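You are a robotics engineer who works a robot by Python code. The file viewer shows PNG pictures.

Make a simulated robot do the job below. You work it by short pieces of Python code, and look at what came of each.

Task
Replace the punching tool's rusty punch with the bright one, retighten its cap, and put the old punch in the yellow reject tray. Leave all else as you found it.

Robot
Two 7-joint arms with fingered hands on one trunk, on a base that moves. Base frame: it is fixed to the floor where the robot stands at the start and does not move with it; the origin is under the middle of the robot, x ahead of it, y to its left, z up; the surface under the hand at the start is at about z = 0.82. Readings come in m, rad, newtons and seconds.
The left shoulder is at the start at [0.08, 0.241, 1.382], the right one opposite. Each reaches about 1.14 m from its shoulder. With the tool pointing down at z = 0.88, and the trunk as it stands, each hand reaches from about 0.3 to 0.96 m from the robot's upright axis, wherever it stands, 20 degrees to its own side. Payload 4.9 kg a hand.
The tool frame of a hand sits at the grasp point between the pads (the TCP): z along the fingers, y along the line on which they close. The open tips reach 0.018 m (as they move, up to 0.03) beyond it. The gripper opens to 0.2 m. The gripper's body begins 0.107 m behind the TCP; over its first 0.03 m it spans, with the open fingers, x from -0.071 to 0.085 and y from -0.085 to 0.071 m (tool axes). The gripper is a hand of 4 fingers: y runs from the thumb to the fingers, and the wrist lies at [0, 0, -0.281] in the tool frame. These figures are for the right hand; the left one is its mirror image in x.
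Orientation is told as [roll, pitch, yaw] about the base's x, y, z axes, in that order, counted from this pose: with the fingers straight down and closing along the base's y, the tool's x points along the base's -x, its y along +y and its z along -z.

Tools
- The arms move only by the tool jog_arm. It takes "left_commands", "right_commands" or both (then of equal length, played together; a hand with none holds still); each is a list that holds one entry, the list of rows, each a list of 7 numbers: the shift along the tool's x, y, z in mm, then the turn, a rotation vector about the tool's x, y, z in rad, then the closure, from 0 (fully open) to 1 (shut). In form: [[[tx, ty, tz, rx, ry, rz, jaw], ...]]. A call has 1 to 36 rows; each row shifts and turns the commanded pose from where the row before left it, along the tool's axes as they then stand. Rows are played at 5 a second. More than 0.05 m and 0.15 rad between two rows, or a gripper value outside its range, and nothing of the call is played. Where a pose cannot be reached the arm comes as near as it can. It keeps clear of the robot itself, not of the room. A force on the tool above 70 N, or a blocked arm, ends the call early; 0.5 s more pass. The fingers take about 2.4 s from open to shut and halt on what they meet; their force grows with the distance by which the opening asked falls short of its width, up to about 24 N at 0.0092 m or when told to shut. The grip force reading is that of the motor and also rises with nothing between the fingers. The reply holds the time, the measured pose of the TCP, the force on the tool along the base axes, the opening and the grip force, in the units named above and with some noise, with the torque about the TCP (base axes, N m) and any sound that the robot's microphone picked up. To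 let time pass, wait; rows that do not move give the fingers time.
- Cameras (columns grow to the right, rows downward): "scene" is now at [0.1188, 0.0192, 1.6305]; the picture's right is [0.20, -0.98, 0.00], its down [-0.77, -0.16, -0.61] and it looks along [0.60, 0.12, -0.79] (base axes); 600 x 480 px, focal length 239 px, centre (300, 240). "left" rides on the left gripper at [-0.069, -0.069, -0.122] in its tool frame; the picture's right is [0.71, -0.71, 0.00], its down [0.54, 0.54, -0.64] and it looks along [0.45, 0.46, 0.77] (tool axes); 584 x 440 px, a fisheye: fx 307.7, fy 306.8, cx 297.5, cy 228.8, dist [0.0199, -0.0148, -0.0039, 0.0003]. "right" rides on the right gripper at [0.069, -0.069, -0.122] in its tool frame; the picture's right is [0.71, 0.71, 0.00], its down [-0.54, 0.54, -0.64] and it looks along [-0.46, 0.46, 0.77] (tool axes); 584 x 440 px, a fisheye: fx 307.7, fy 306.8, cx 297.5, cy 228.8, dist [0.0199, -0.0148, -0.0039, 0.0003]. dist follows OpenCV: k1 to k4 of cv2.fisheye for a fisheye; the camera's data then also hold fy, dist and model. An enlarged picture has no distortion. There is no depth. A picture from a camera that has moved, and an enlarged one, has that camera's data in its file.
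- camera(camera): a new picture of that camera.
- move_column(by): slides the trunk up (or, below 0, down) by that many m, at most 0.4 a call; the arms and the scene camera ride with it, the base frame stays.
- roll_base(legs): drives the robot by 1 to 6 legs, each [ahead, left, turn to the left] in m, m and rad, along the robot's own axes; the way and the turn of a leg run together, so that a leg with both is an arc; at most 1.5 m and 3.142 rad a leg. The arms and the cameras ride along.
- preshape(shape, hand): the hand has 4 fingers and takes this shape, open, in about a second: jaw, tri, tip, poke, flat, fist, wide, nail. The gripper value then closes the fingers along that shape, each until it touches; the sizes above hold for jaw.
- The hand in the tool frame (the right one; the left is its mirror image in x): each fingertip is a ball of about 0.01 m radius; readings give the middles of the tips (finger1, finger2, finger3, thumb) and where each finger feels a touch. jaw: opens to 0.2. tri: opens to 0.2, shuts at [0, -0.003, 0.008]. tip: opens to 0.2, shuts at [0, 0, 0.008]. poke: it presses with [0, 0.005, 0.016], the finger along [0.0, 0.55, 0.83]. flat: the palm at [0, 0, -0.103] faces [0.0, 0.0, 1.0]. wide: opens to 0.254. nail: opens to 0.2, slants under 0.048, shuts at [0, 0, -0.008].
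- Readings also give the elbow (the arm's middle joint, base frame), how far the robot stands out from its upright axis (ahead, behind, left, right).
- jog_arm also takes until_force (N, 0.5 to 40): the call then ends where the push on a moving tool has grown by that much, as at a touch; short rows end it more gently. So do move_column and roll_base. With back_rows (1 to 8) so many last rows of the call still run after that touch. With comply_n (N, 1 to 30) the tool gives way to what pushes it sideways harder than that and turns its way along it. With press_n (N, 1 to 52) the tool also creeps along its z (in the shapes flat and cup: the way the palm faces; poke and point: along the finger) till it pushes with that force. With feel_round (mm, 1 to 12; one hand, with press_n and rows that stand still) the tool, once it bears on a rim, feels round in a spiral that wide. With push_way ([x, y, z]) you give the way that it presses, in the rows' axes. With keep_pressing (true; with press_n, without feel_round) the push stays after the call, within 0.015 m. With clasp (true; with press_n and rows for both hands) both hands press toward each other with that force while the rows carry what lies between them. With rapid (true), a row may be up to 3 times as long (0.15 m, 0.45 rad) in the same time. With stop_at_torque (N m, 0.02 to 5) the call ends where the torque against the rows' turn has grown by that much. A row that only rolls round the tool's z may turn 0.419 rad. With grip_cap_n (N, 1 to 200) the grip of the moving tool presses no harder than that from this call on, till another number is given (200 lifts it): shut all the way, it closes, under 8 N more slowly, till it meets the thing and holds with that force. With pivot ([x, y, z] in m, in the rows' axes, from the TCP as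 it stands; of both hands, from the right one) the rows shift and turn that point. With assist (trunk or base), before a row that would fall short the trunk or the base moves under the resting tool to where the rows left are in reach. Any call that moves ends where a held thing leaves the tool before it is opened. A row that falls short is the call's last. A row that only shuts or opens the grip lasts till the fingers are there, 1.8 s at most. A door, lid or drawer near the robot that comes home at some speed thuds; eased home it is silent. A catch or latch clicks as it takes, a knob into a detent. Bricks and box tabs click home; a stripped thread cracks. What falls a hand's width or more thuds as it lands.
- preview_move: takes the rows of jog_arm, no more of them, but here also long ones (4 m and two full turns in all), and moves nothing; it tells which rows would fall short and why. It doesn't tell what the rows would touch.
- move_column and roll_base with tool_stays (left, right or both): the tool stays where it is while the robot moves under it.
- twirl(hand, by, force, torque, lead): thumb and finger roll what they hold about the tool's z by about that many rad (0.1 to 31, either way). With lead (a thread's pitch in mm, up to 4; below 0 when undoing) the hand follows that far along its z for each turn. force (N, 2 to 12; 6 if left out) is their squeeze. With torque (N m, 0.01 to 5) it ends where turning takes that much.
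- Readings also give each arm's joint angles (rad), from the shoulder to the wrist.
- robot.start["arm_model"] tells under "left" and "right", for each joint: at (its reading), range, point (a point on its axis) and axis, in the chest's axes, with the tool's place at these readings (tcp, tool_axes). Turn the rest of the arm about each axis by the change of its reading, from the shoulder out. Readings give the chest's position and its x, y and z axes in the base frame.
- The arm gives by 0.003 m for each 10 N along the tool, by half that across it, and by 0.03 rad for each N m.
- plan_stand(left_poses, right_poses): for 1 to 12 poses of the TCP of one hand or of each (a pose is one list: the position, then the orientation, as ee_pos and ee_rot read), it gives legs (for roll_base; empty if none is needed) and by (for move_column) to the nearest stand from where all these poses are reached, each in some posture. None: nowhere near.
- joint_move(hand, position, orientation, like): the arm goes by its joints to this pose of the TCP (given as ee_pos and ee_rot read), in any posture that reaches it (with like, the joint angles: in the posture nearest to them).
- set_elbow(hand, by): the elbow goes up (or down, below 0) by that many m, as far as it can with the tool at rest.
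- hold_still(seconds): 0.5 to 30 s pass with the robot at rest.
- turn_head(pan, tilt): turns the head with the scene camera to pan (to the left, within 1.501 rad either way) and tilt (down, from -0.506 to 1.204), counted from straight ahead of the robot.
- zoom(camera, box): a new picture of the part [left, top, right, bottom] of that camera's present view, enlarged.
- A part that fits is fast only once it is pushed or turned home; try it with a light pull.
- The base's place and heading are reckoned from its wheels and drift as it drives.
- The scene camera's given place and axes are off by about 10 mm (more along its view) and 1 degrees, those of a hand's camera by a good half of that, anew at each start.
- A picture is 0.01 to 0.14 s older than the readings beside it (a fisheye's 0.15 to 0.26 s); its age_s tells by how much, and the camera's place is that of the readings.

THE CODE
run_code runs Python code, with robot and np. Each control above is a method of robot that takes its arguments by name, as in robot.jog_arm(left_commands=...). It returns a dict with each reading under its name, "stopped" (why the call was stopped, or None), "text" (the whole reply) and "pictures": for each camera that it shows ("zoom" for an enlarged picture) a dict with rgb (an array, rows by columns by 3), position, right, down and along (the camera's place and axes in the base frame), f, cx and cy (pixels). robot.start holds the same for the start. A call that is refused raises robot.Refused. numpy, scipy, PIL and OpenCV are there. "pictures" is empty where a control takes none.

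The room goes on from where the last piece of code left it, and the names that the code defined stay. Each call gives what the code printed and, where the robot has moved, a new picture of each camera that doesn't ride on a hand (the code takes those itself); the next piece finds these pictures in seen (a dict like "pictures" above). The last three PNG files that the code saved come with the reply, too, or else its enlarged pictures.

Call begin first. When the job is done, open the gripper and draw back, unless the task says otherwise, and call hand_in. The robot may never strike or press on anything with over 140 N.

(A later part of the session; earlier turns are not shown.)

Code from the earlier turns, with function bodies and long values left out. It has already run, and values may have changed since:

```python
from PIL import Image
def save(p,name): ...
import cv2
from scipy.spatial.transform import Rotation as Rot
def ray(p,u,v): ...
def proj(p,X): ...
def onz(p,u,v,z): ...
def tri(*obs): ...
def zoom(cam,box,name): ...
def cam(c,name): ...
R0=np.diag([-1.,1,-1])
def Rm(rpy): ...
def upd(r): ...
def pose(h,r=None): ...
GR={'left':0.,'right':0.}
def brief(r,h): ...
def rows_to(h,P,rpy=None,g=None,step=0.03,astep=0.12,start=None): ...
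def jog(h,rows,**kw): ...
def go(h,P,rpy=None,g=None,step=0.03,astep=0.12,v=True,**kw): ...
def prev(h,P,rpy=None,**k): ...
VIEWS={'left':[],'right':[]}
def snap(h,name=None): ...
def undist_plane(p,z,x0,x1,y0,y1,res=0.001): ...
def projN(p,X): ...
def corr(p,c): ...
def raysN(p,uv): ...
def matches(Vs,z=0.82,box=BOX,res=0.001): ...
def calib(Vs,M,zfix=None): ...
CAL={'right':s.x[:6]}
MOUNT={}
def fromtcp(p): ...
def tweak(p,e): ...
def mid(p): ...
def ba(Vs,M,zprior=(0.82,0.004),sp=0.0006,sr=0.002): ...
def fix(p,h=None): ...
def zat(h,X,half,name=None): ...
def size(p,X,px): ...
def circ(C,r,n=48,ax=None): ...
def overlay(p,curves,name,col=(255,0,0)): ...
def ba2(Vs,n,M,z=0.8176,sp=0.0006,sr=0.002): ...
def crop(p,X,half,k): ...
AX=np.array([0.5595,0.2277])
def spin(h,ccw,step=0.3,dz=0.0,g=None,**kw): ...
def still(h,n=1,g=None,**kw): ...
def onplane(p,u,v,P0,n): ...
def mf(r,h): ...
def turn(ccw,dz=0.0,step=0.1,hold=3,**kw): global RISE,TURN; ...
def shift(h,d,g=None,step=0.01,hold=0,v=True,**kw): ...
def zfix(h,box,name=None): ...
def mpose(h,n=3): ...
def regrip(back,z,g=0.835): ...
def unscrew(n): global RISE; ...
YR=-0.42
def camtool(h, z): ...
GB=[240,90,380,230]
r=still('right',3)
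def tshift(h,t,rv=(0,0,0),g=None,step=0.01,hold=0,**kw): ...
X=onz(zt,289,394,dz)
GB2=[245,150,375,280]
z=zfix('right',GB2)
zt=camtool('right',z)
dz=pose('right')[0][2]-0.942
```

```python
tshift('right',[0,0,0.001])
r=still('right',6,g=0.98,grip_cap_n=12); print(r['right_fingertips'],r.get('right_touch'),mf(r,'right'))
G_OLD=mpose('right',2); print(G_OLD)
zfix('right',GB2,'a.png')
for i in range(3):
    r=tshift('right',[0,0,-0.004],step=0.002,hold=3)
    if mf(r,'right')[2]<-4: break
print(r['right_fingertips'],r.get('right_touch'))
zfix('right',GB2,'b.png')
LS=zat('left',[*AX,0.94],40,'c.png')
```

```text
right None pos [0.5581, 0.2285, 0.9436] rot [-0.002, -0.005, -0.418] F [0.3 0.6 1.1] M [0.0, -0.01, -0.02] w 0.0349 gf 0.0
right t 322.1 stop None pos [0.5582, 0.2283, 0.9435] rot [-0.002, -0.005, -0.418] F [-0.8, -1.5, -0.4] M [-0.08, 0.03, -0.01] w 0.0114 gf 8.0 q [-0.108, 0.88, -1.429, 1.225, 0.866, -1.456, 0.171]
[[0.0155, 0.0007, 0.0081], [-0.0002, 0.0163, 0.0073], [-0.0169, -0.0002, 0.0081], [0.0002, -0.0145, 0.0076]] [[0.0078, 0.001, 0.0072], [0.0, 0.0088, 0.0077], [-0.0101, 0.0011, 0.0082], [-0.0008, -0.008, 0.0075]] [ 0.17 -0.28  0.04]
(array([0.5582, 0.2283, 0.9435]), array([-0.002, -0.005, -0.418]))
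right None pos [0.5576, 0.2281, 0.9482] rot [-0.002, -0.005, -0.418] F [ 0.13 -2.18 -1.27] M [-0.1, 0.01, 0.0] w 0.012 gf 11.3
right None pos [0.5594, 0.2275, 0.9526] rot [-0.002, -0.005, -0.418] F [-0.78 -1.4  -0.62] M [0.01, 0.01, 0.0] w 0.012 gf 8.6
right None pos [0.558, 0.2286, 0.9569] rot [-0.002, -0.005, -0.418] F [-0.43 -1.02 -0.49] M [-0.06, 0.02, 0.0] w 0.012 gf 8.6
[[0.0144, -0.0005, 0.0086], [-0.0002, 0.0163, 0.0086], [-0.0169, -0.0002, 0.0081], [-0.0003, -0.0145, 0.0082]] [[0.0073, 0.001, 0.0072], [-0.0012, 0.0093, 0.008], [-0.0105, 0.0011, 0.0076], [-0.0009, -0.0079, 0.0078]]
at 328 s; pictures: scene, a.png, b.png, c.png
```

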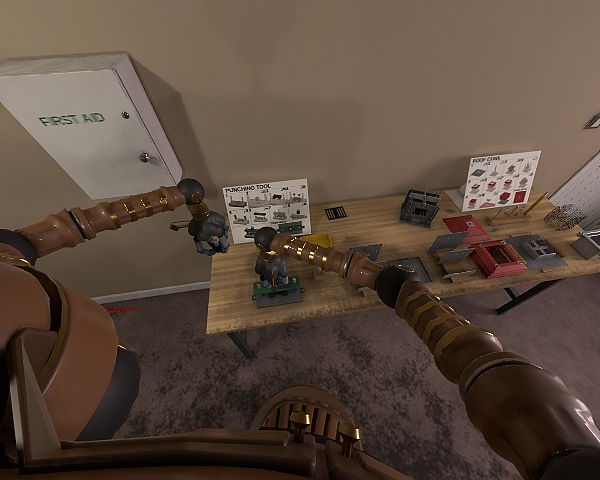

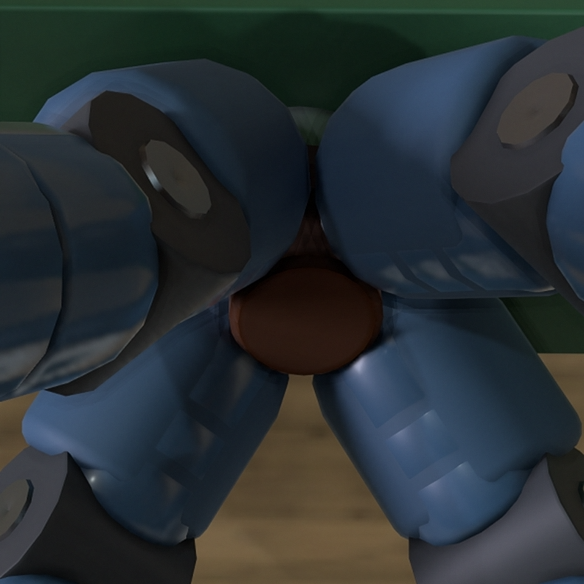

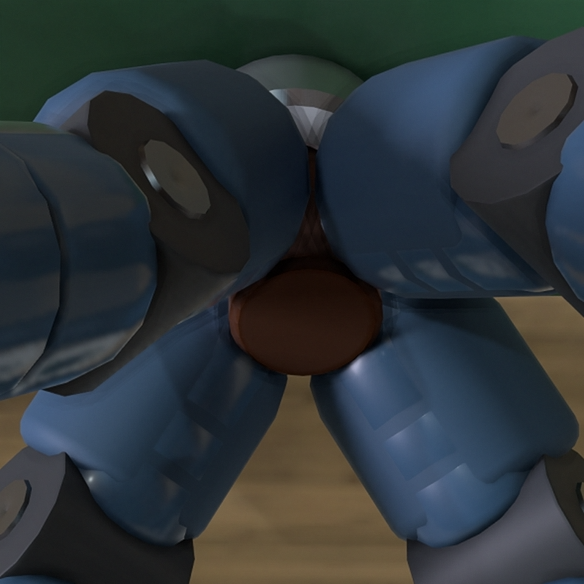

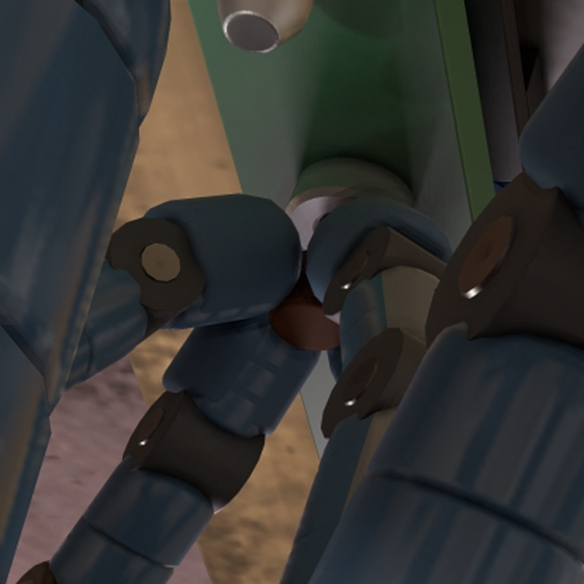

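```python
for i in range(6):
    r=tshift('right',[0,0,-0.012],step=0.004,hold=2)
    if mf(r,'right')[2]<-4 or r['stopped']: break
ZO=zfix('right',[240,80,380,220],'a.png')
LS=zat('left',[*AX,0.96],60,'b.png')
```

```text
right None pos [0.5585, 0.2275, 0.9684] rot [-0.002, -0.005, -0.418] F [-0.31 -0.7  -0.66] M [-0.02, 0.01, -0.01] w 0.0121 gf 12.4
right None pos [0.5596, 0.2276, 0.9802] rot [-0.002, -0.005, -0.418] F [-0.24 -0.33 -0.69] M [-0.02, 0.03, 0.0] w 0.0113 gf 11.8
right None pos [0.5583, 0.228, 0.9924] rot [0.0, -0.005, -0.418] F [-0.34 -0.08 -0.17] M [0.0, 0.0, 0.0] w 0.0125 gf 12.1
right None pos [0.5588, 0.229, 1.0041] rot [-0.002, -0.005, -0.418] F [ 0.09 -0.12 -0.22] M [0.0, -0.03, 0.0] w 0.0125 gf 12.6
right None pos [0.5597, 0.2284, 1.0156] rot [-0.002, -0.005, -0.418] F [-0.05 -0.01 -0.96] M [-0.01, 0.01, 0.0] w 0.0118 gf 12.3
right None pos [0.5573, 0.2288, 1.0282] rot [-0.002, -0.005, -0.418] F [ 0.06  0.08 -0.83] M [-0.01, 0.01, -0.02] w 0.0118 gf 12.8
at 337 s; pictures: scene, a.png, b.png
```

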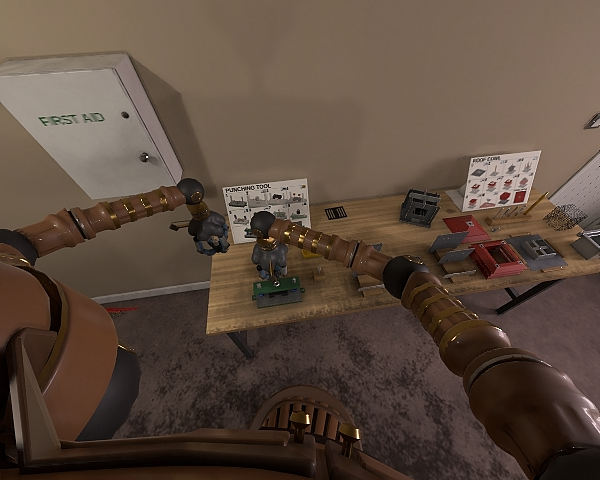

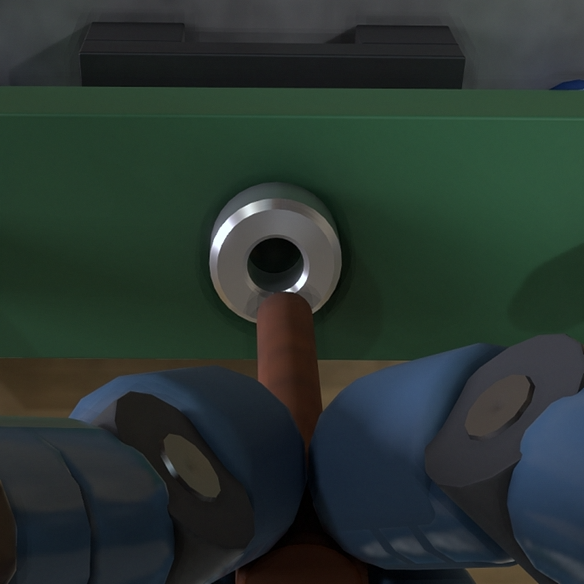

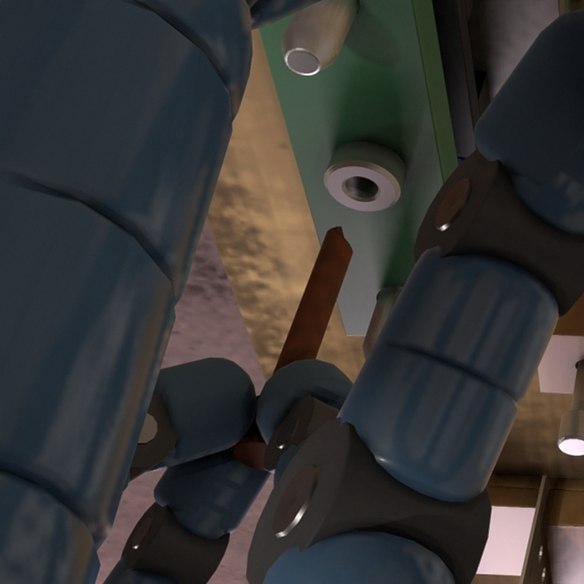

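```python
HOLE,e=tri((ZO,277,264),(LS,362,186)); print('hole',HOLE,e,size(ZO,HOLE,57),size(ZO,HOLE,66))
TIP,e=tri((ZO,284,317),(LS,341,243)); print('tip',TIP,e, pose('right')[1].T@(TIP-pose('right')[0]))
tshift('right',[0,0,-0.04])
r=go('right',[0.76,0.06,1.07],[0,0,YR],step=0.02)
T1=snap('right','a.png')
zoom('scene',[280,195,400,300],'b.png')
QV=[fix(p) for p in VIEWS['right'][:12]]
Image.fromarray(np.hstack([cv2.resize(QV[i]['rgb'][:300,:330],None,fx=2,fy=2,interpolation=cv2.INTER_CUBIC) for i in (0,4,8)])).save('c.png')
```

```text
hole [0.56   0.2287 0.926 ] [0.0012, 0.0012] 0.011103540177251398 0.012856730731554251
tip [0.5596 0.229  0.9505] [0.0016, 0.0016] [-0.0016  0.0012  0.0777]
right None pos [0.5587, 0.2272, 1.0693] rot [0.0, -0.005, -0.418] F [-0.5  0.  -1.1] M [0.02, -0.01, -0.01] w 0.0118 gf 12.1
right t 341.6 stop None pos [0.7607, 0.0608, 1.0667] rot [0.0, -0.003, -0.418] F [0.1, 0.6, -0.8] M [-0.01, 0.02, 0.0] w 0.0118 gf 11.5 q [0.129, 1.075, -1.325, 1.127, 1.016, -1.555, -0.216]
at 342 s; pictures: scene, a.png, b.png, c.png
```

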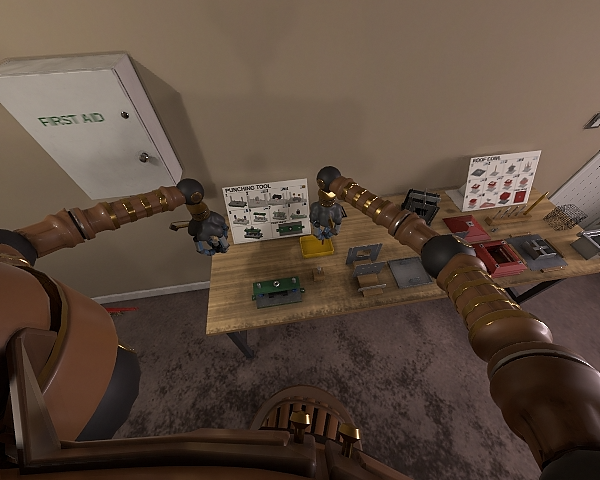

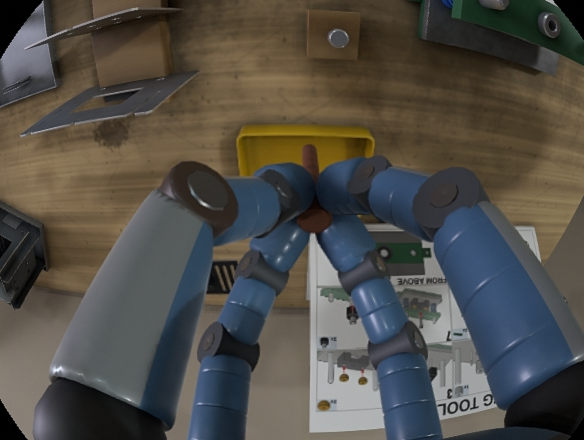

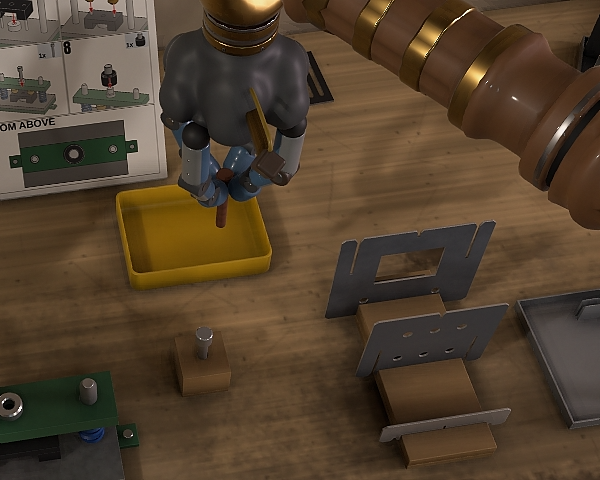

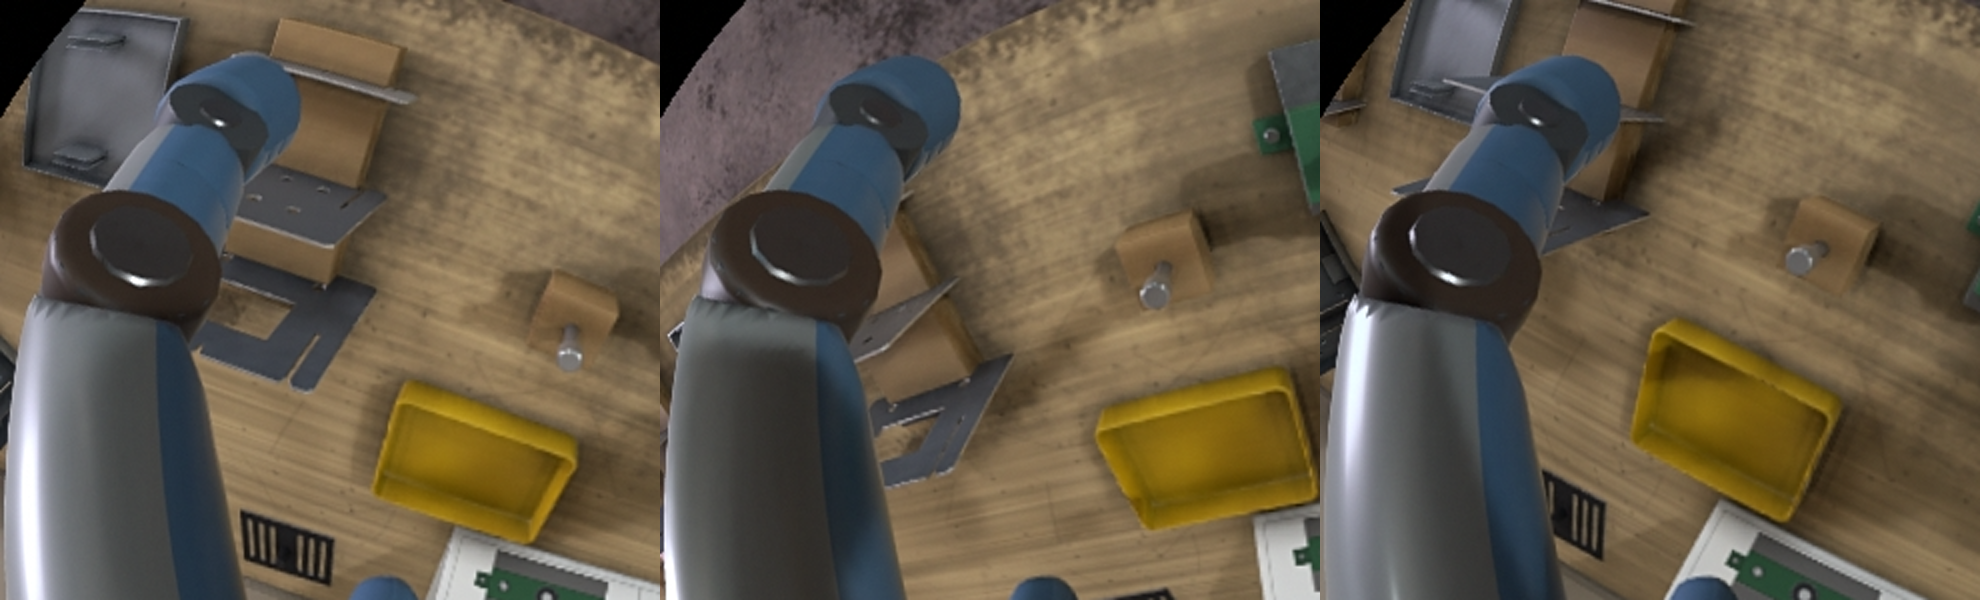

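```python
T1f=fix(T1)
print('sheet top corner',tri((QV[0],155,196),(QV[4],146,237),(T1f,153,109)))
print('sheet far corner',tri((T1f,22,134),(robot.zoom(camera='scene',box=[280,195,400,300])['pictures']['zoom'],495,221)))
print('poster TR',tri((T1f,309,432),(QV[4],319,419)))
print('poster BR',tri((QV[0],226,265),(QV[4],298,258),(QV[8],201,251)))
TC=[tri(*o) for o in [((QV[0],200,200),(QV[4],219,213),(QV[8],168,169),(T1f,238,137)),((QV[0],288,230),(QV[4],316,193),(QV[8],261,209),(T1f,374,140)),((QV[0],266,271),(QV[4],329,250),(QV[8],233,261)),((QV[0],188,248),(QV[4],243,264),(QV[8],157,221))]]
for t in TC: print(t)
print(np.mean([t[0] for t in TC],0))
```

```text
sheet top corner (array([ 0.7785, -0.057 ,  0.9679]), [0.0013, 0.0021, 0.0018])
sheet far corner (array([ 0.8514, -0.2261,  0.9436]), [0.001, 0.001])
poster TR (array([1.0938, 0.2029, 1.0821]), [0.0008, 0.0008])
poster BR (array([0.9551, 0.1516, 0.813 ]), [0.0048, 0.0033, 0.0016])
(array([0.8375, 0.011 , 0.8444]), [0.0013, 0.0051, 0.0057, 0.0032])
(array([0.7825, 0.1622, 0.8372]), [0.0023, 0.0012, 0.0033, 0.001])
(array([0.8795, 0.1961, 0.856 ]), [0.0022, 0.0026, 0.0003])
(array([0.9315, 0.0527, 0.8584]), [0.0013, 0.002, 0.002])
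[0.8578 0.1055 0.849 ]
at 342 s; pictures: 386_zoom.png
```

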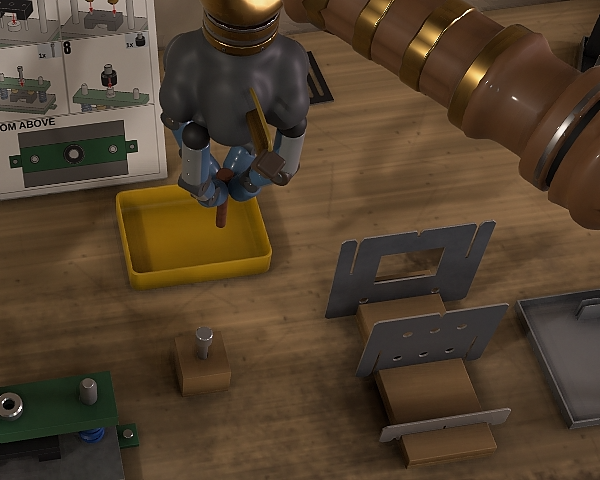

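```python
th=np.radians(21); ea=np.array([np.cos(th),np.sin(th),0]); eb=np.array([-np.sin(th),np.cos(th),0]); ez=np.array([0,0,1.])
def rpy_of(R): return Rot.from_matrix(R@R0).as_euler('xyz')
YT=th-np.pi/4-np.pi/2
RT=Rot.from_rotvec(-eb*np.radians(40)).as_matrix()@Rm([0,0,YT])
tipT=0.872*ea-0.195*eb+0.826*ez
PTray=tipT-RT[:,2]*0.078; print(PTray,rpy_of(RT))
r=go('right',[0.72,0.09,1.07],[0,0,YT],step=0.02)
prev('right',PTray+[0,0,0.12],rpy_of(RT))
r=go('right',PTray+[0,0,0.12],rpy_of(RT),step=0.02,astep=0.08)
prev('right',PTray,rpy_of(RT))
T2=snap('right','a.png')
overlay(fix(T2),[circ(tipT,0.005),[tipT,tipT-ea*0.08]],'a.png')
zoom('scene',[270,195,390,300],'b.png');
```

```text
[0.8372 0.1125 0.8858] [ 0.5355  0.4718 -1.858 ]
right t 345.5 stop None pos [0.7186, 0.0909, 1.0737] rot [-0.005, -0.001, -1.988] F [-0.6, 0.5, -0.4] M [0.05, 0.0, -0.03] w 0.0118 gf 11.4 q [0.075, 0.92, -1.105, 1.243, 0.803, -1.712, 1.367]
every row is in reach
right fingertips at the last pose, as now bent (base frame): [[0.846, 0.127, 1.007], [0.854, 0.106, 1.007], [0.838, 0.1, 0.992], [0.832, 0.12, 0.993]]
right t 347.8 stop None pos [0.837, 0.113, 1.0063] rot [0.534, 0.473, -1.858] F [-0.2, 0.6, -0.4] M [-0.03, 0.04, 0.04] w 0.0118 gf 12.1 q [0.204, 0.731, -1.223, 1.272, 0.264, -0.983, 1.463]
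every row is in reach
right fingertips at the last pose, as now bent (base frame): [[0.847, 0.127, 0.886], [0.855, 0.106, 0.887], [0.839, 0.1, 0.872], [0.832, 0.12, 0.873]]
at 348 s; pictures: scene, a.png, b.png
```

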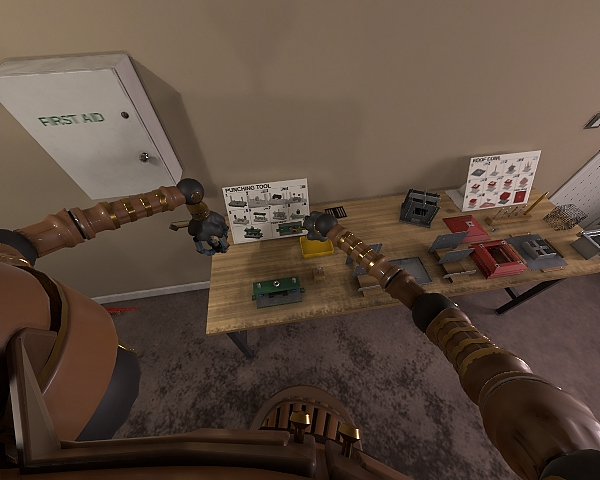

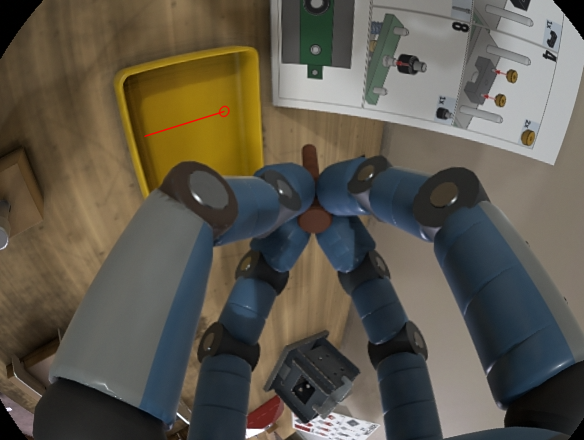

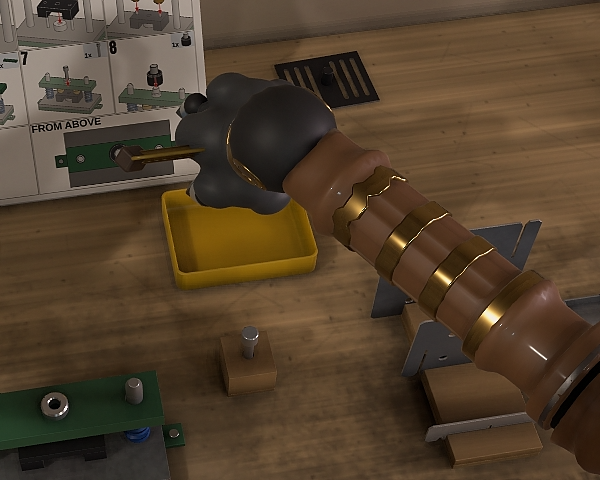

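```python
PTray=PTray+0.005*ea
r=go('right',PTray+[0,0,0.03],rpy_of(RT),step=0.012,until_force=5); print(r['right_elbow'])
T2=snap('right','a.png')
r=shift('right',[0,0,-0.036],step=0.002,until_force=1.8)
print(r['text'].split('\n')[0])
T2=snap('right','b.png')
LS=zat('left',[0.8,0.1,0.88],60,'c.png')
```

```text
right t 352.4 stop None pos [0.8433, 0.1122, 0.9155] rot [0.536, 0.475, -1.858] F [0.2, -0.2, -1.0] M [0.02, 0.04, 0.05] w 0.0118 gf 12.3 q [0.103, 0.717, -1.227, 1.002, 0.237, -0.756, 1.503]
[0.3865, -0.233, 1.2549]
right stopped in row 17 (right hand): the force on the tool changed by as much as was asked; the commanded pose now lies on the row's line, as far along as the tool got pos [0.8419, 0.1123, 0.8861] rot [0.536, 0.475, -1.858] F [-0.5  0.3 -0.7] M [0.0, 0.0, 0.05] w 0.0116 gf 12.0
clock: 356.9
at 357 s; pictures: scene, a.png, b.png, c.png
```

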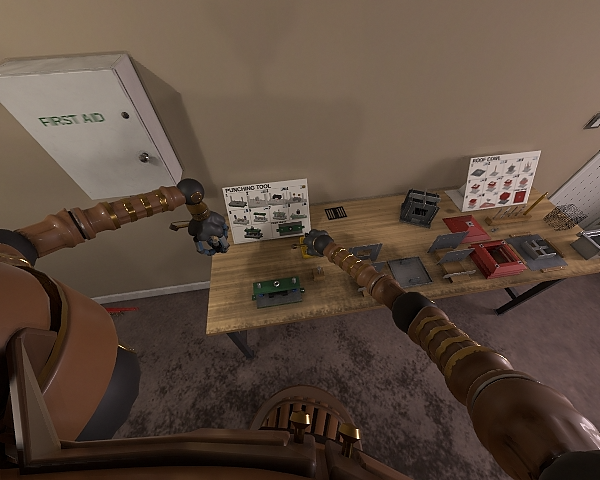

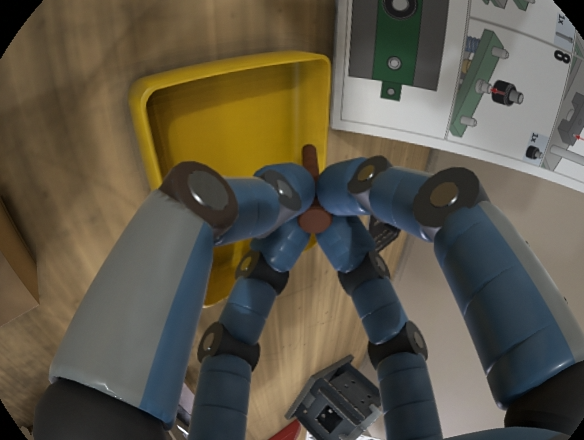

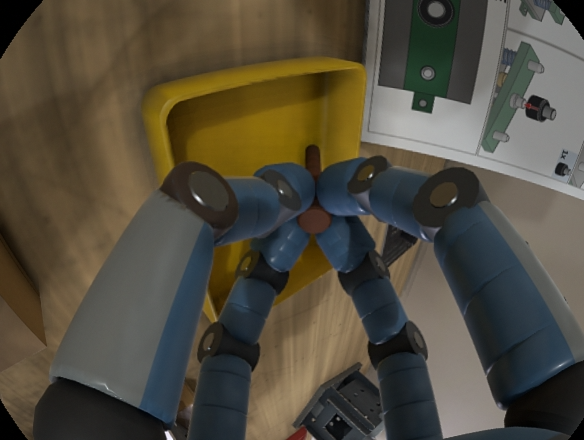

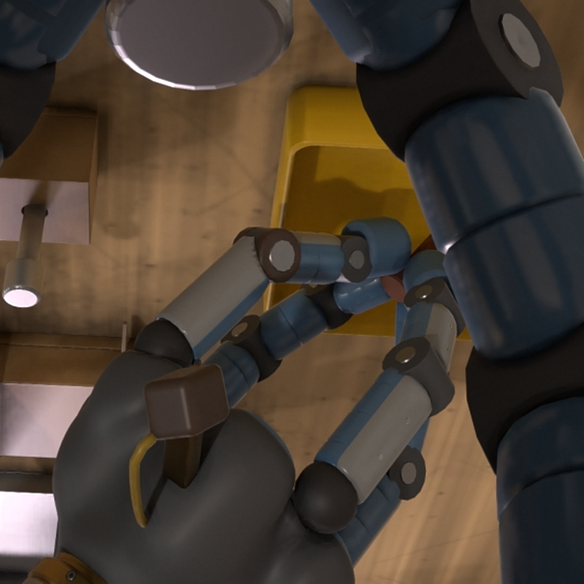

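```python
r=jog('right',[[0,0,0,0,0,0,g] for g in (0.93,0.91,0.89,0.87,0.85,0.83,0.81,0.79,0.77,0.77,0.77,0.77)]); print(r['text'][:50],[l for l in r['text'].split('\n') if 'sound' in l or 'thud' in l]); brief(r,'right')
snap('right','a.png')
r=shift('right',[-0.01,0,0.10],step=0.012)
snap('right','b.png');
```

```text
clock: 362.7
left_ee_pos: [0.6008, 0.4717, 1.0778] []
right t 362.7 stop None pos [0.8421, 0.1139, 0.8869] rot [0.535, 0.475, -1.858] F [0.5, 0.1, -0.4] M [0.01, -0.04, 0.01] w 0.046 gf 0.0 q [0.051, 0.712, -1.204, 0.901, 0.225, -0.681, 1.513]
right None pos [0.8317, 0.1125, 0.9863] rot [0.535, 0.475, -1.858] F [ 0.  -0.4  0.9] M [-0.01, 0.02, 0.01] w 0.046 gf 0.1
at 366 s; pictures: scene, a.png, b.png
```

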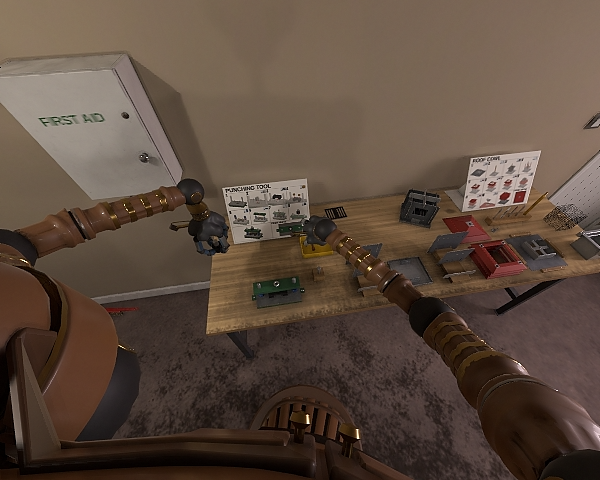

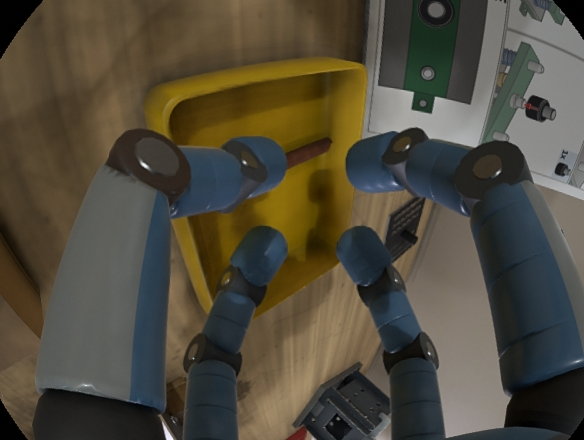

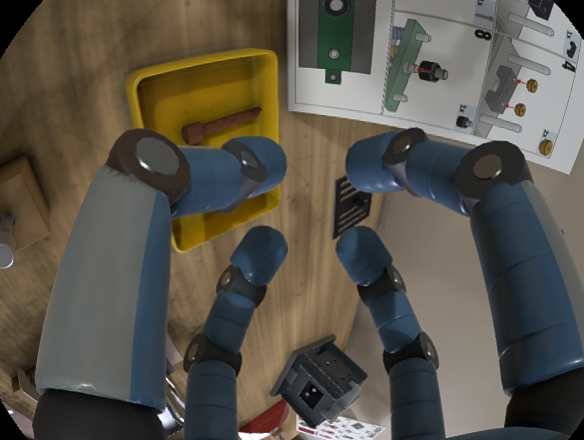

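```python
r=go('right',[0.74,0.09,1.05],[0,0,YT],step=0.02,astep=0.08,g=0.83)
r=go('right',[0.6868,0.0617,1.0],[0,0,YR],step=0.02)
r=go('right',[0.6868,0.0617,0.937],[0,0,YR],step=0.015)
r=still('right',3)
z=zfix('right',GB); zt=camtool('right',z)
dz=pose('right')[0][2]-0.9034
overlay(zt,[circ([0,0,dz],0.0083),circ([0,0,dz+0.014],0.0083)],'a.png');
```

```text
right t 368.4 stop None pos [0.7392, 0.0923, 1.0504] rot [0.001, -0.002, -1.984] F [-1.2, -0.5, 0.2] M [-0.03, 0.01, -0.03] w 0.0343 gf 0.1 q [0.028, 0.929, -1.077, 1.121, 0.785, -1.648, 1.309]
right t 371.7 stop None pos [0.6861, 0.0597, 1.0002] rot [0.001, -0.005, -0.431] F [-0.8, 1.0, -1.1] M [-0.05, -0.06, 0.0] w 0.0343 gf 0.0 q [0.225, 0.949, -1.435, 1.307, 0.932, -1.522, -0.087]
right t 373.2 stop None pos [0.6871, 0.0616, 0.9369] rot [-0.004, 0.007, -0.414] F [0.2, -0.5, -0.2] M [0.02, 0.04, 0.01] w 0.0343 gf 0.2 q [0.175, 0.899, -1.435, 1.161, 0.906, -1.419, -0.166]
right t 374.3 stop None pos [0.6866, 0.0615, 0.9368] rot [-0.004, 0.007, -0.415] F [0.4, 0.8, 0.5] M [0.0, 0.0, -0.02] w 0.0343 gf 0.1 q [0.176, 0.899, -1.436, 1.164, 0.904, -1.419, -0.164]
at 374 s; pictures: scene, a.png
```

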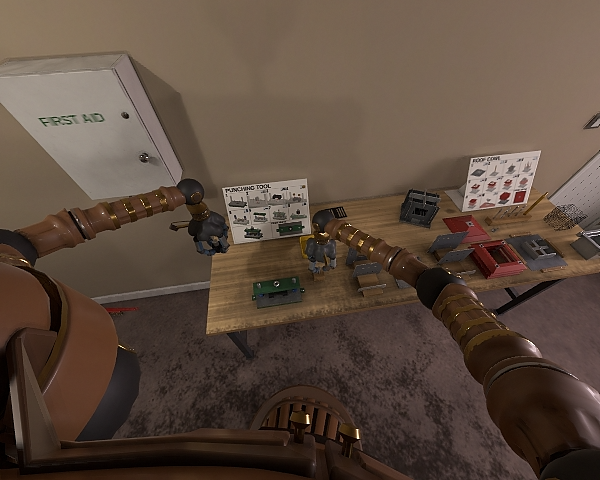

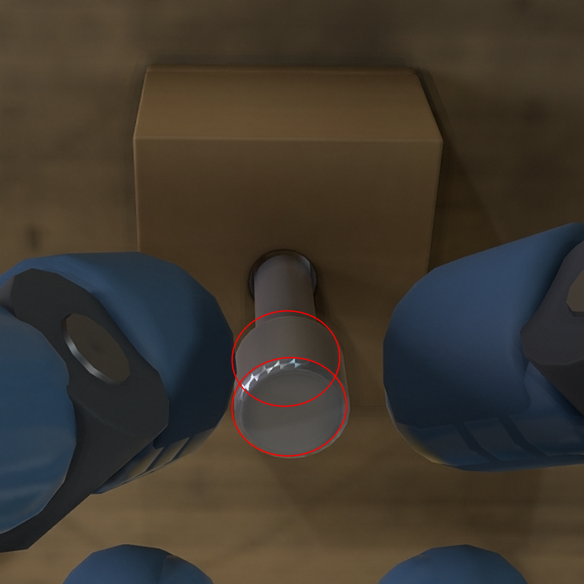

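```python
X=onz(zt,293,409,dz); print(X)
tshift('right',[X[0],X[1],0.0318],step=0.006,hold=3,until_force=5)
z=zfix('right',GB2); zt=camtool('right',z)
dz=pose('right')[0][2]-0.9034
overlay(zt,[circ([0,0,dz],0.0083),circ([0,0,dz+0.014],0.0083)],'a.png')
r=still('right',6,g=0.98,grip_cap_n=12); print(r['right_fingertips'],r.get('right_touch'),mf(r,'right'))
zfix('right',GB2,'b.png')
for i in range(2):
    r=tshift('right',[0,0,-0.006],step=0.002,hold=3)
snap('right','c.png');
```

```text
[0.0003 0.0006 0.0334]
right None pos [0.6857, 0.064, 0.9059] rot [-0.004, 0.007, -0.415] F [-0.18 -0.04 -0.22] M [-0.03, 0.02, 0.0] w 0.0343 gf 0.0
right t 379.0 stop None pos [0.6859, 0.0637, 0.906] rot [-0.004, 0.005, -0.416] F [2.1, -0.7, 0.5] M [-0.06, -0.04, 0.0] w 0.0095 gf 8.2 q [0.14, 0.885, -1.449, 1.082, 0.906, -1.354, -0.183]
[[0.0154, 0.0003, 0.0068], [0.0009, 0.0149, 0.0092], [-0.0168, 0.0016, 0.0082], [-0.0005, -0.0148, 0.0091]] [[0.0074, 0.0006, 0.0067], [-0.0008, 0.0079, 0.0089], [-0.0097, 0.0005, 0.0091], [-0.0005, -0.0077, 0.0091]] [ 0.37 -0.65  0.36]
right None pos [0.6869, 0.0641, 0.9104] rot [-0.004, 0.005, -0.416] F [-0.07 -0.82 -0.78] M [-0.01, 0.0, 0.0] w 0.0098 gf 11.7
right None pos [0.6863, 0.0634, 0.9155] rot [-0.003, 0.007, -0.416] F [ 0.03 -0.03 -0.4 ] M [0.0, -0.01, 0.0] w 0.0098 gf 11.9
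at 383 s; pictures: scene, a.png, b.png, c.png
```

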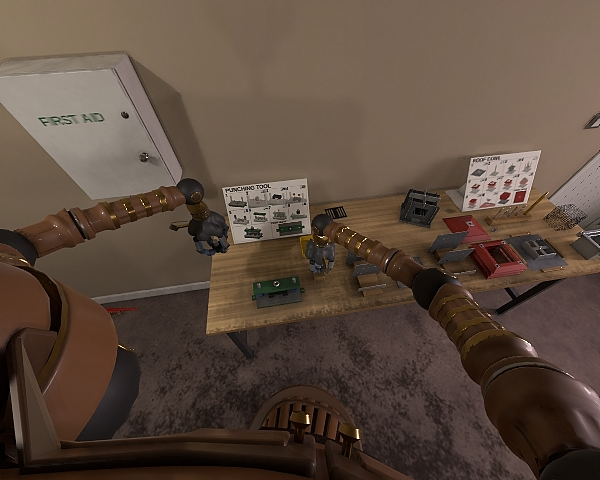

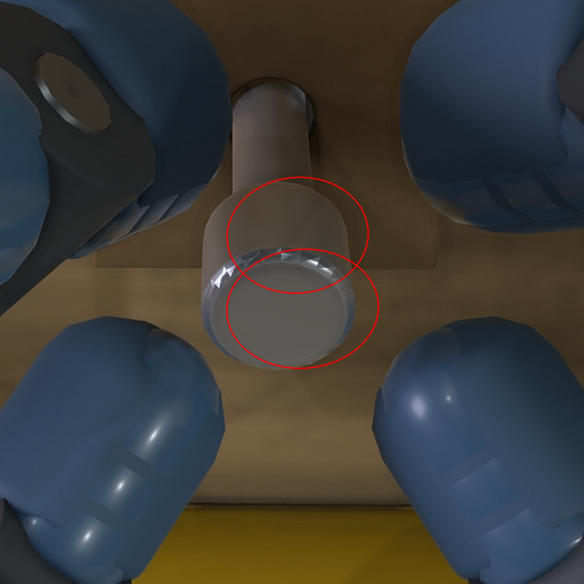

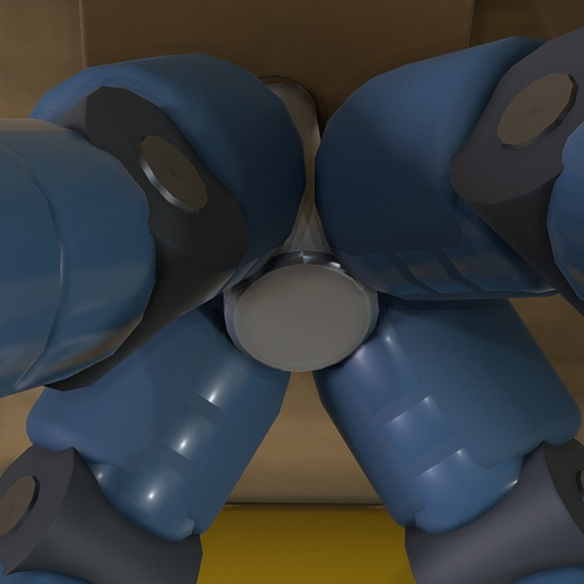

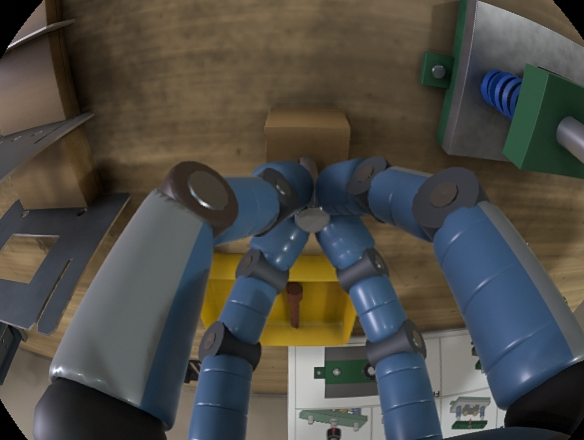

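```python
for i in range(3):
    r=tshift('right',[0,0,-0.015],step=0.005,hold=2)
snap('right','c.png')
r=go('right',[0.6868,0.0617,1.06],[0,0,YR],step=0.02)
r=go('right',[0.5587,0.228,1.06],[0,0,YR],step=0.02)
r=go('right',[0.5587,0.228,1.025],[0,0,YR],step=0.01)
r=still('right',3)
ZN=zfix('right',[260,100,360,200],'a.png')
LS=zat('left',[*AX,0.96],50,'b.png')
```

```text
right None pos [0.6878, 0.0616, 0.9317] rot [-0.003, 0.007, -0.416] F [ 0.05 -0.01 -0.27] M [0.01, -0.02, 0.01] w 0.0097 gf 12.1
right None pos [0.688, 0.0636, 0.9472] rot [-0.003, 0.007, -0.416] F [-0.16  0.   -0.39] M [0.0, -0.01, 0.01] w 0.0097 gf 12.4
right None pos [0.6866, 0.0626, 0.9617] rot [-0.003, 0.007, -0.416] F [-0.08 -0.19 -0.6 ] M [0.0, 0.01, -0.03] w 0.0097 gf 11.4
right t 389.4 stop None pos [0.688, 0.0616, 1.0601] rot [0.003, 0.001, -0.415] F [0.2, 0.1, -1.8] M [0.01, -0.02, 0.02] w 0.0097 gf 11.8 q [0.241, 0.997, -1.391, 1.398, 0.97, -1.62, -0.068]
right t 392.3 stop None pos [0.5588, 0.2301, 1.0591] rot [-0.002, -0.001, -0.425] F [0.3, 0.5, -0.9] M [0.01, 0.01, -0.02] w 0.0095 gf 12.0 q [-0.07, 0.962, -1.361, 1.419, 0.932, -1.651, 0.25]
right t 393.6 stop None pos [0.5576, 0.2284, 1.0247] rot [-0.002, -0.001, -0.425] F [0.3, 0.7, -1.1] M [-0.02, 0.01, 0.02] w 0.0095 gf 12.1 q [-0.07, 0.935, -1.389, 1.375, 0.911, -1.595, 0.232]
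right t 394.7 stop None pos [0.5576, 0.2284, 1.0248] rot [-0.002, -0.001, -0.425] F [-0.6, 0.4, -0.7] M [0.0, -0.01, 0.02] w 0.0095 gf 12.0 q [-0.07, 0.935, -1.389, 1.375, 0.911, -1.595, 0.232]
at 395 s; pictures: scene, c.png, a.png, b.png
```

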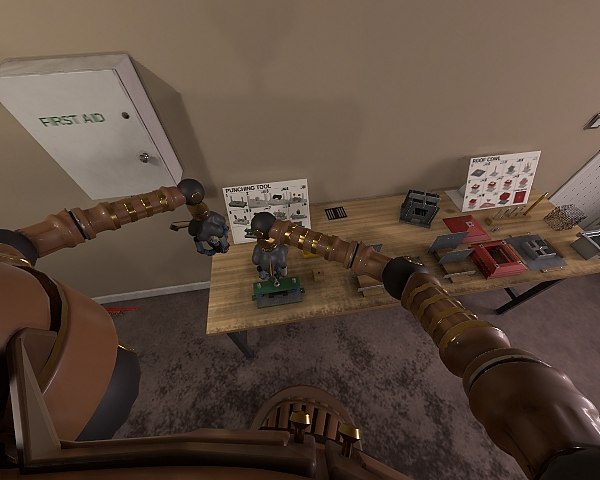

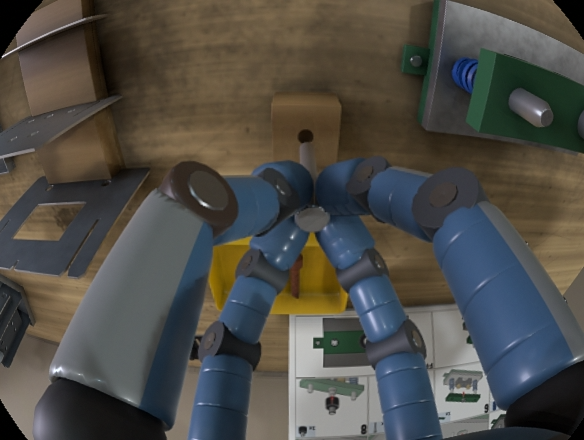

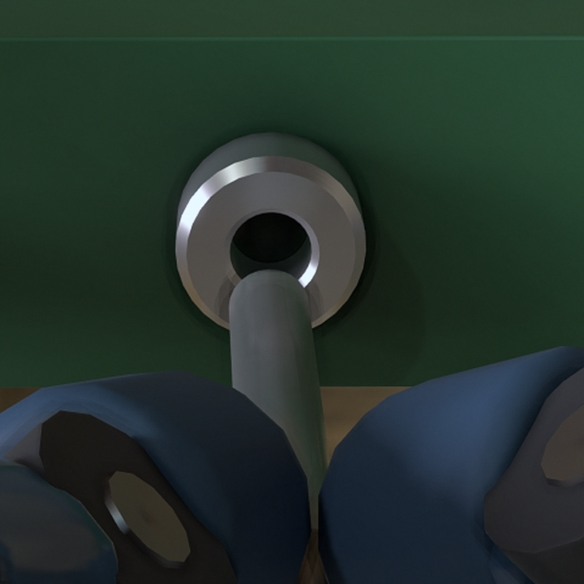

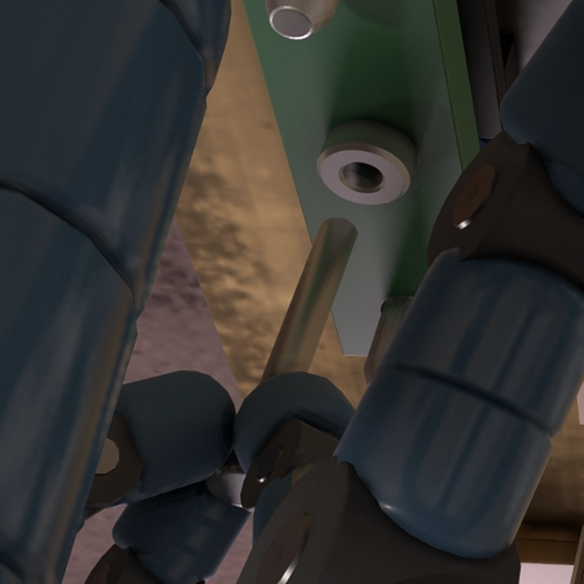

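```python
def reg(p,uv,X):
    o,d=ray(p,*uv); q=dict(p); q['position']=o+((X-o)-d*((X-o)@d)); return q
def rel(ZN,LS,hn,hl,tn,tl):
    H,e=tri((ZN,*hn),(LS,*hl)); H=np.array([*H[:2],H[2]]); a=reg(ZN,hn,H); b=reg(LS,hl,H)
    T,e2=tri((a,*tn),(b,*tl)); print('hole',H,e,'tip-hole',T-H,e2); return a,b,H,T
a,b,H,T=rel(ZN,LS,(274,254),(362,177),(270,308),(338,232))
def planeN(p,uv1,uv2):
    n=np.cross(ray(p,*uv1)[1],ray(p,*uv2)[1]); return n/np.linalg.norm(n)
D=np.cross(planeN(a,(270,308),(275.5,385)),planeN(b,(338,232),(287,368))); D/=np.linalg.norm(D)*np.sign(D[2]); print('dir',D)
pr,Rr=pose('right'); print('tip in tool',Rr.T@(T-pr))
model=[circ(H,0.0064),circ(H,0.011)]+[circ(T+D*k,0.005) for k in (0,0.02,0.04)]+[circ(T+D*0.08,0.0083)]
Image.fromarray((255*(np.hstack([overlay(crop(z,T,200,2),model,None) for z in (a,b)])/255.)**0.6).astype(np.uint8)).save('a.png')
```

```text
hole [0.5602 0.2289 0.9274] [0.0009, 0.0009] tip-hole [-0.0009 -0.0014  0.0189] [0.0001, 0.0001]
dir [-0.0042  0.0053  1.    ]
tip in tool [-0.0018  0.      0.0785]
at 395 s; pictures: a.png
```

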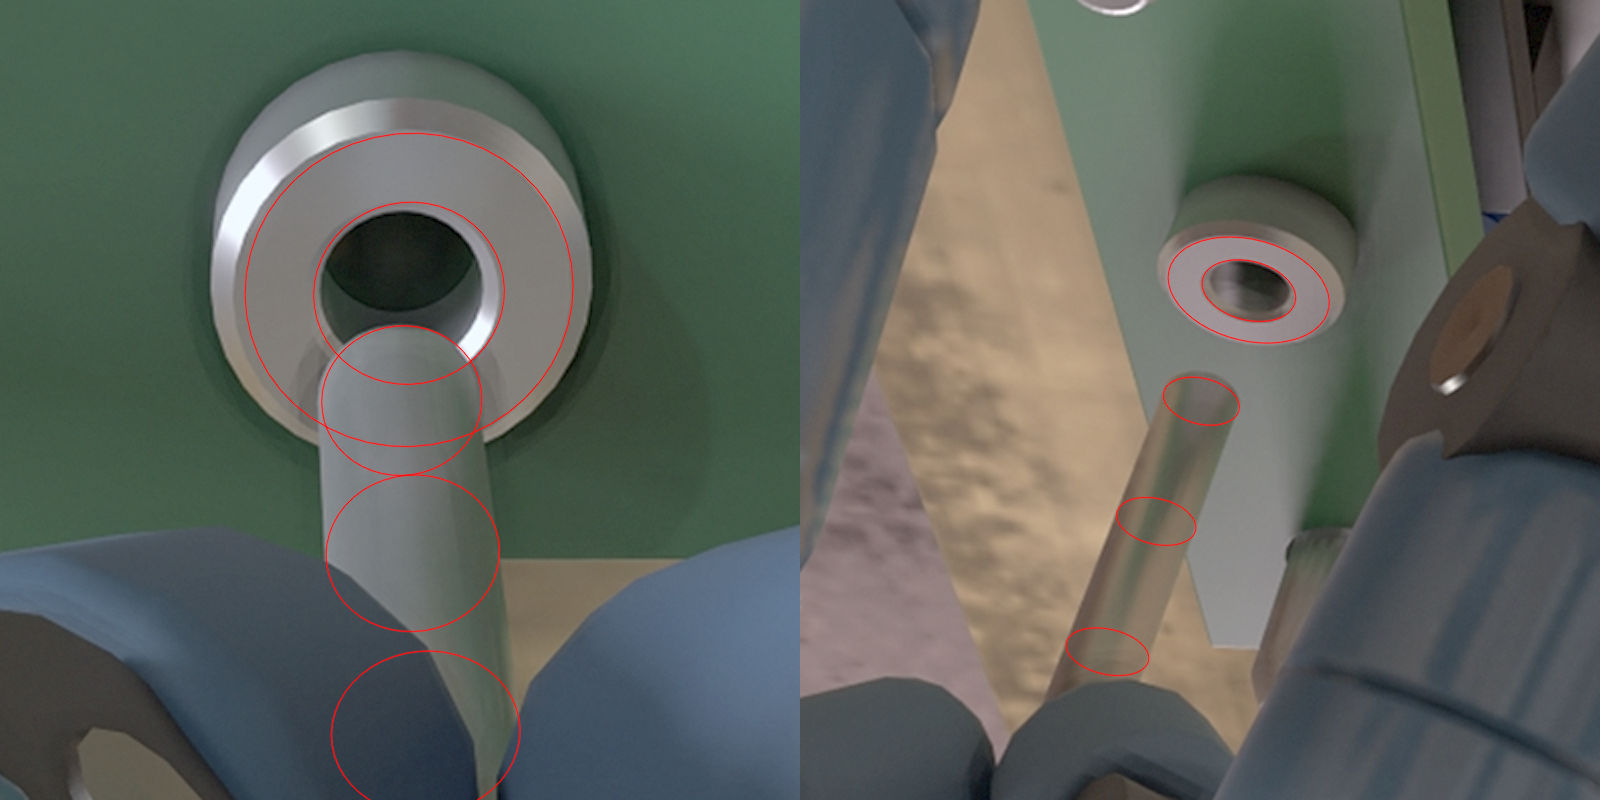

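```python
r=shift('right',[0.0008,0.0011,-0.0145],step=0.004,hold=3)
ZN=zfix('right',[260,100,360,200],'a.png')
LS=zat('left',[*AX,0.94],40,'b.png')
```

```text
right None pos [0.5582, 0.2304, 1.0131] rot [-0.002, -0.001, -0.425] F [ 0.1   0.04 -0.58] M [-0.01, -0.01, 0.0] w 0.0095 gf 11.9
at 397 s; pictures: scene, a.png, b.png
```

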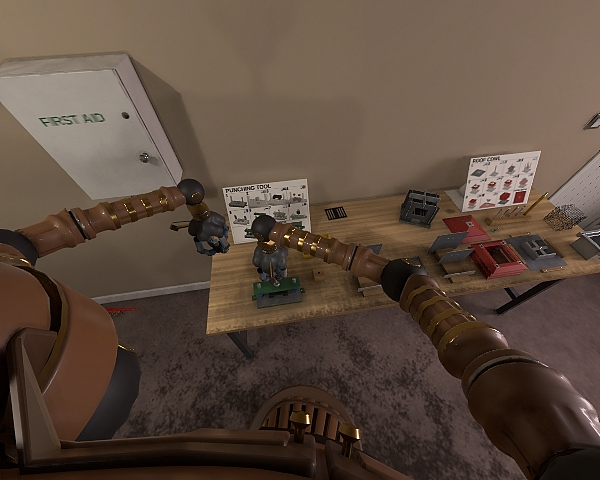

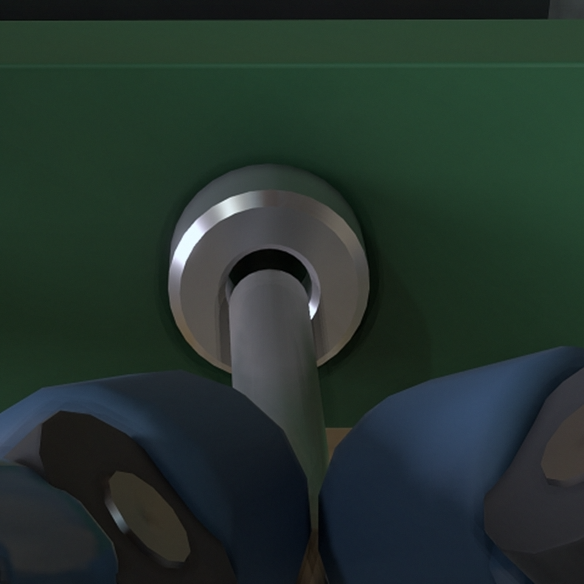

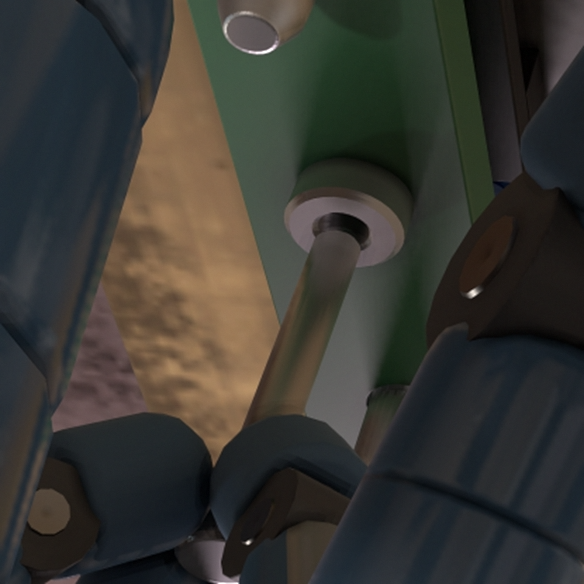

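```python
a,b,H,T=rel(ZN,LS,(272,289),(343,231),(270,308),(336,247))
d=H-T
r=shift('right',[d[0],d[1],-0.002],hold=2)
r=shift('right',[0,0,-0.014],step=0.001,hold=3,until_force=3)
ZN=zfix('right',[260,100,360,200],'a.png')
LS=zat('left',[*AX,0.94],40,'b.png')
```

```text
hole [0.5603 0.2286 0.927 ] [0.001, 0.001] tip-hole [ 0.0001 -0.0001  0.0047] [0.0004, 0.0004]
right None pos [0.5591, 0.229, 1.0093] rot [-0.002, -0.001, -0.425] F [ 0.13  0.25 -0.8 ] M [-0.02, -0.01, 0.01] w 0.0095 gf 12.5
right None pos [0.5591, 0.2293, 0.9949] rot [-0.002, -0.001, -0.425] F [ 0.13 -0.02 -0.68] M [-0.01, 0.02, 0.0] w 0.0094 gf 12.1
at 402 s; pictures: scene, a.png, b.png
```

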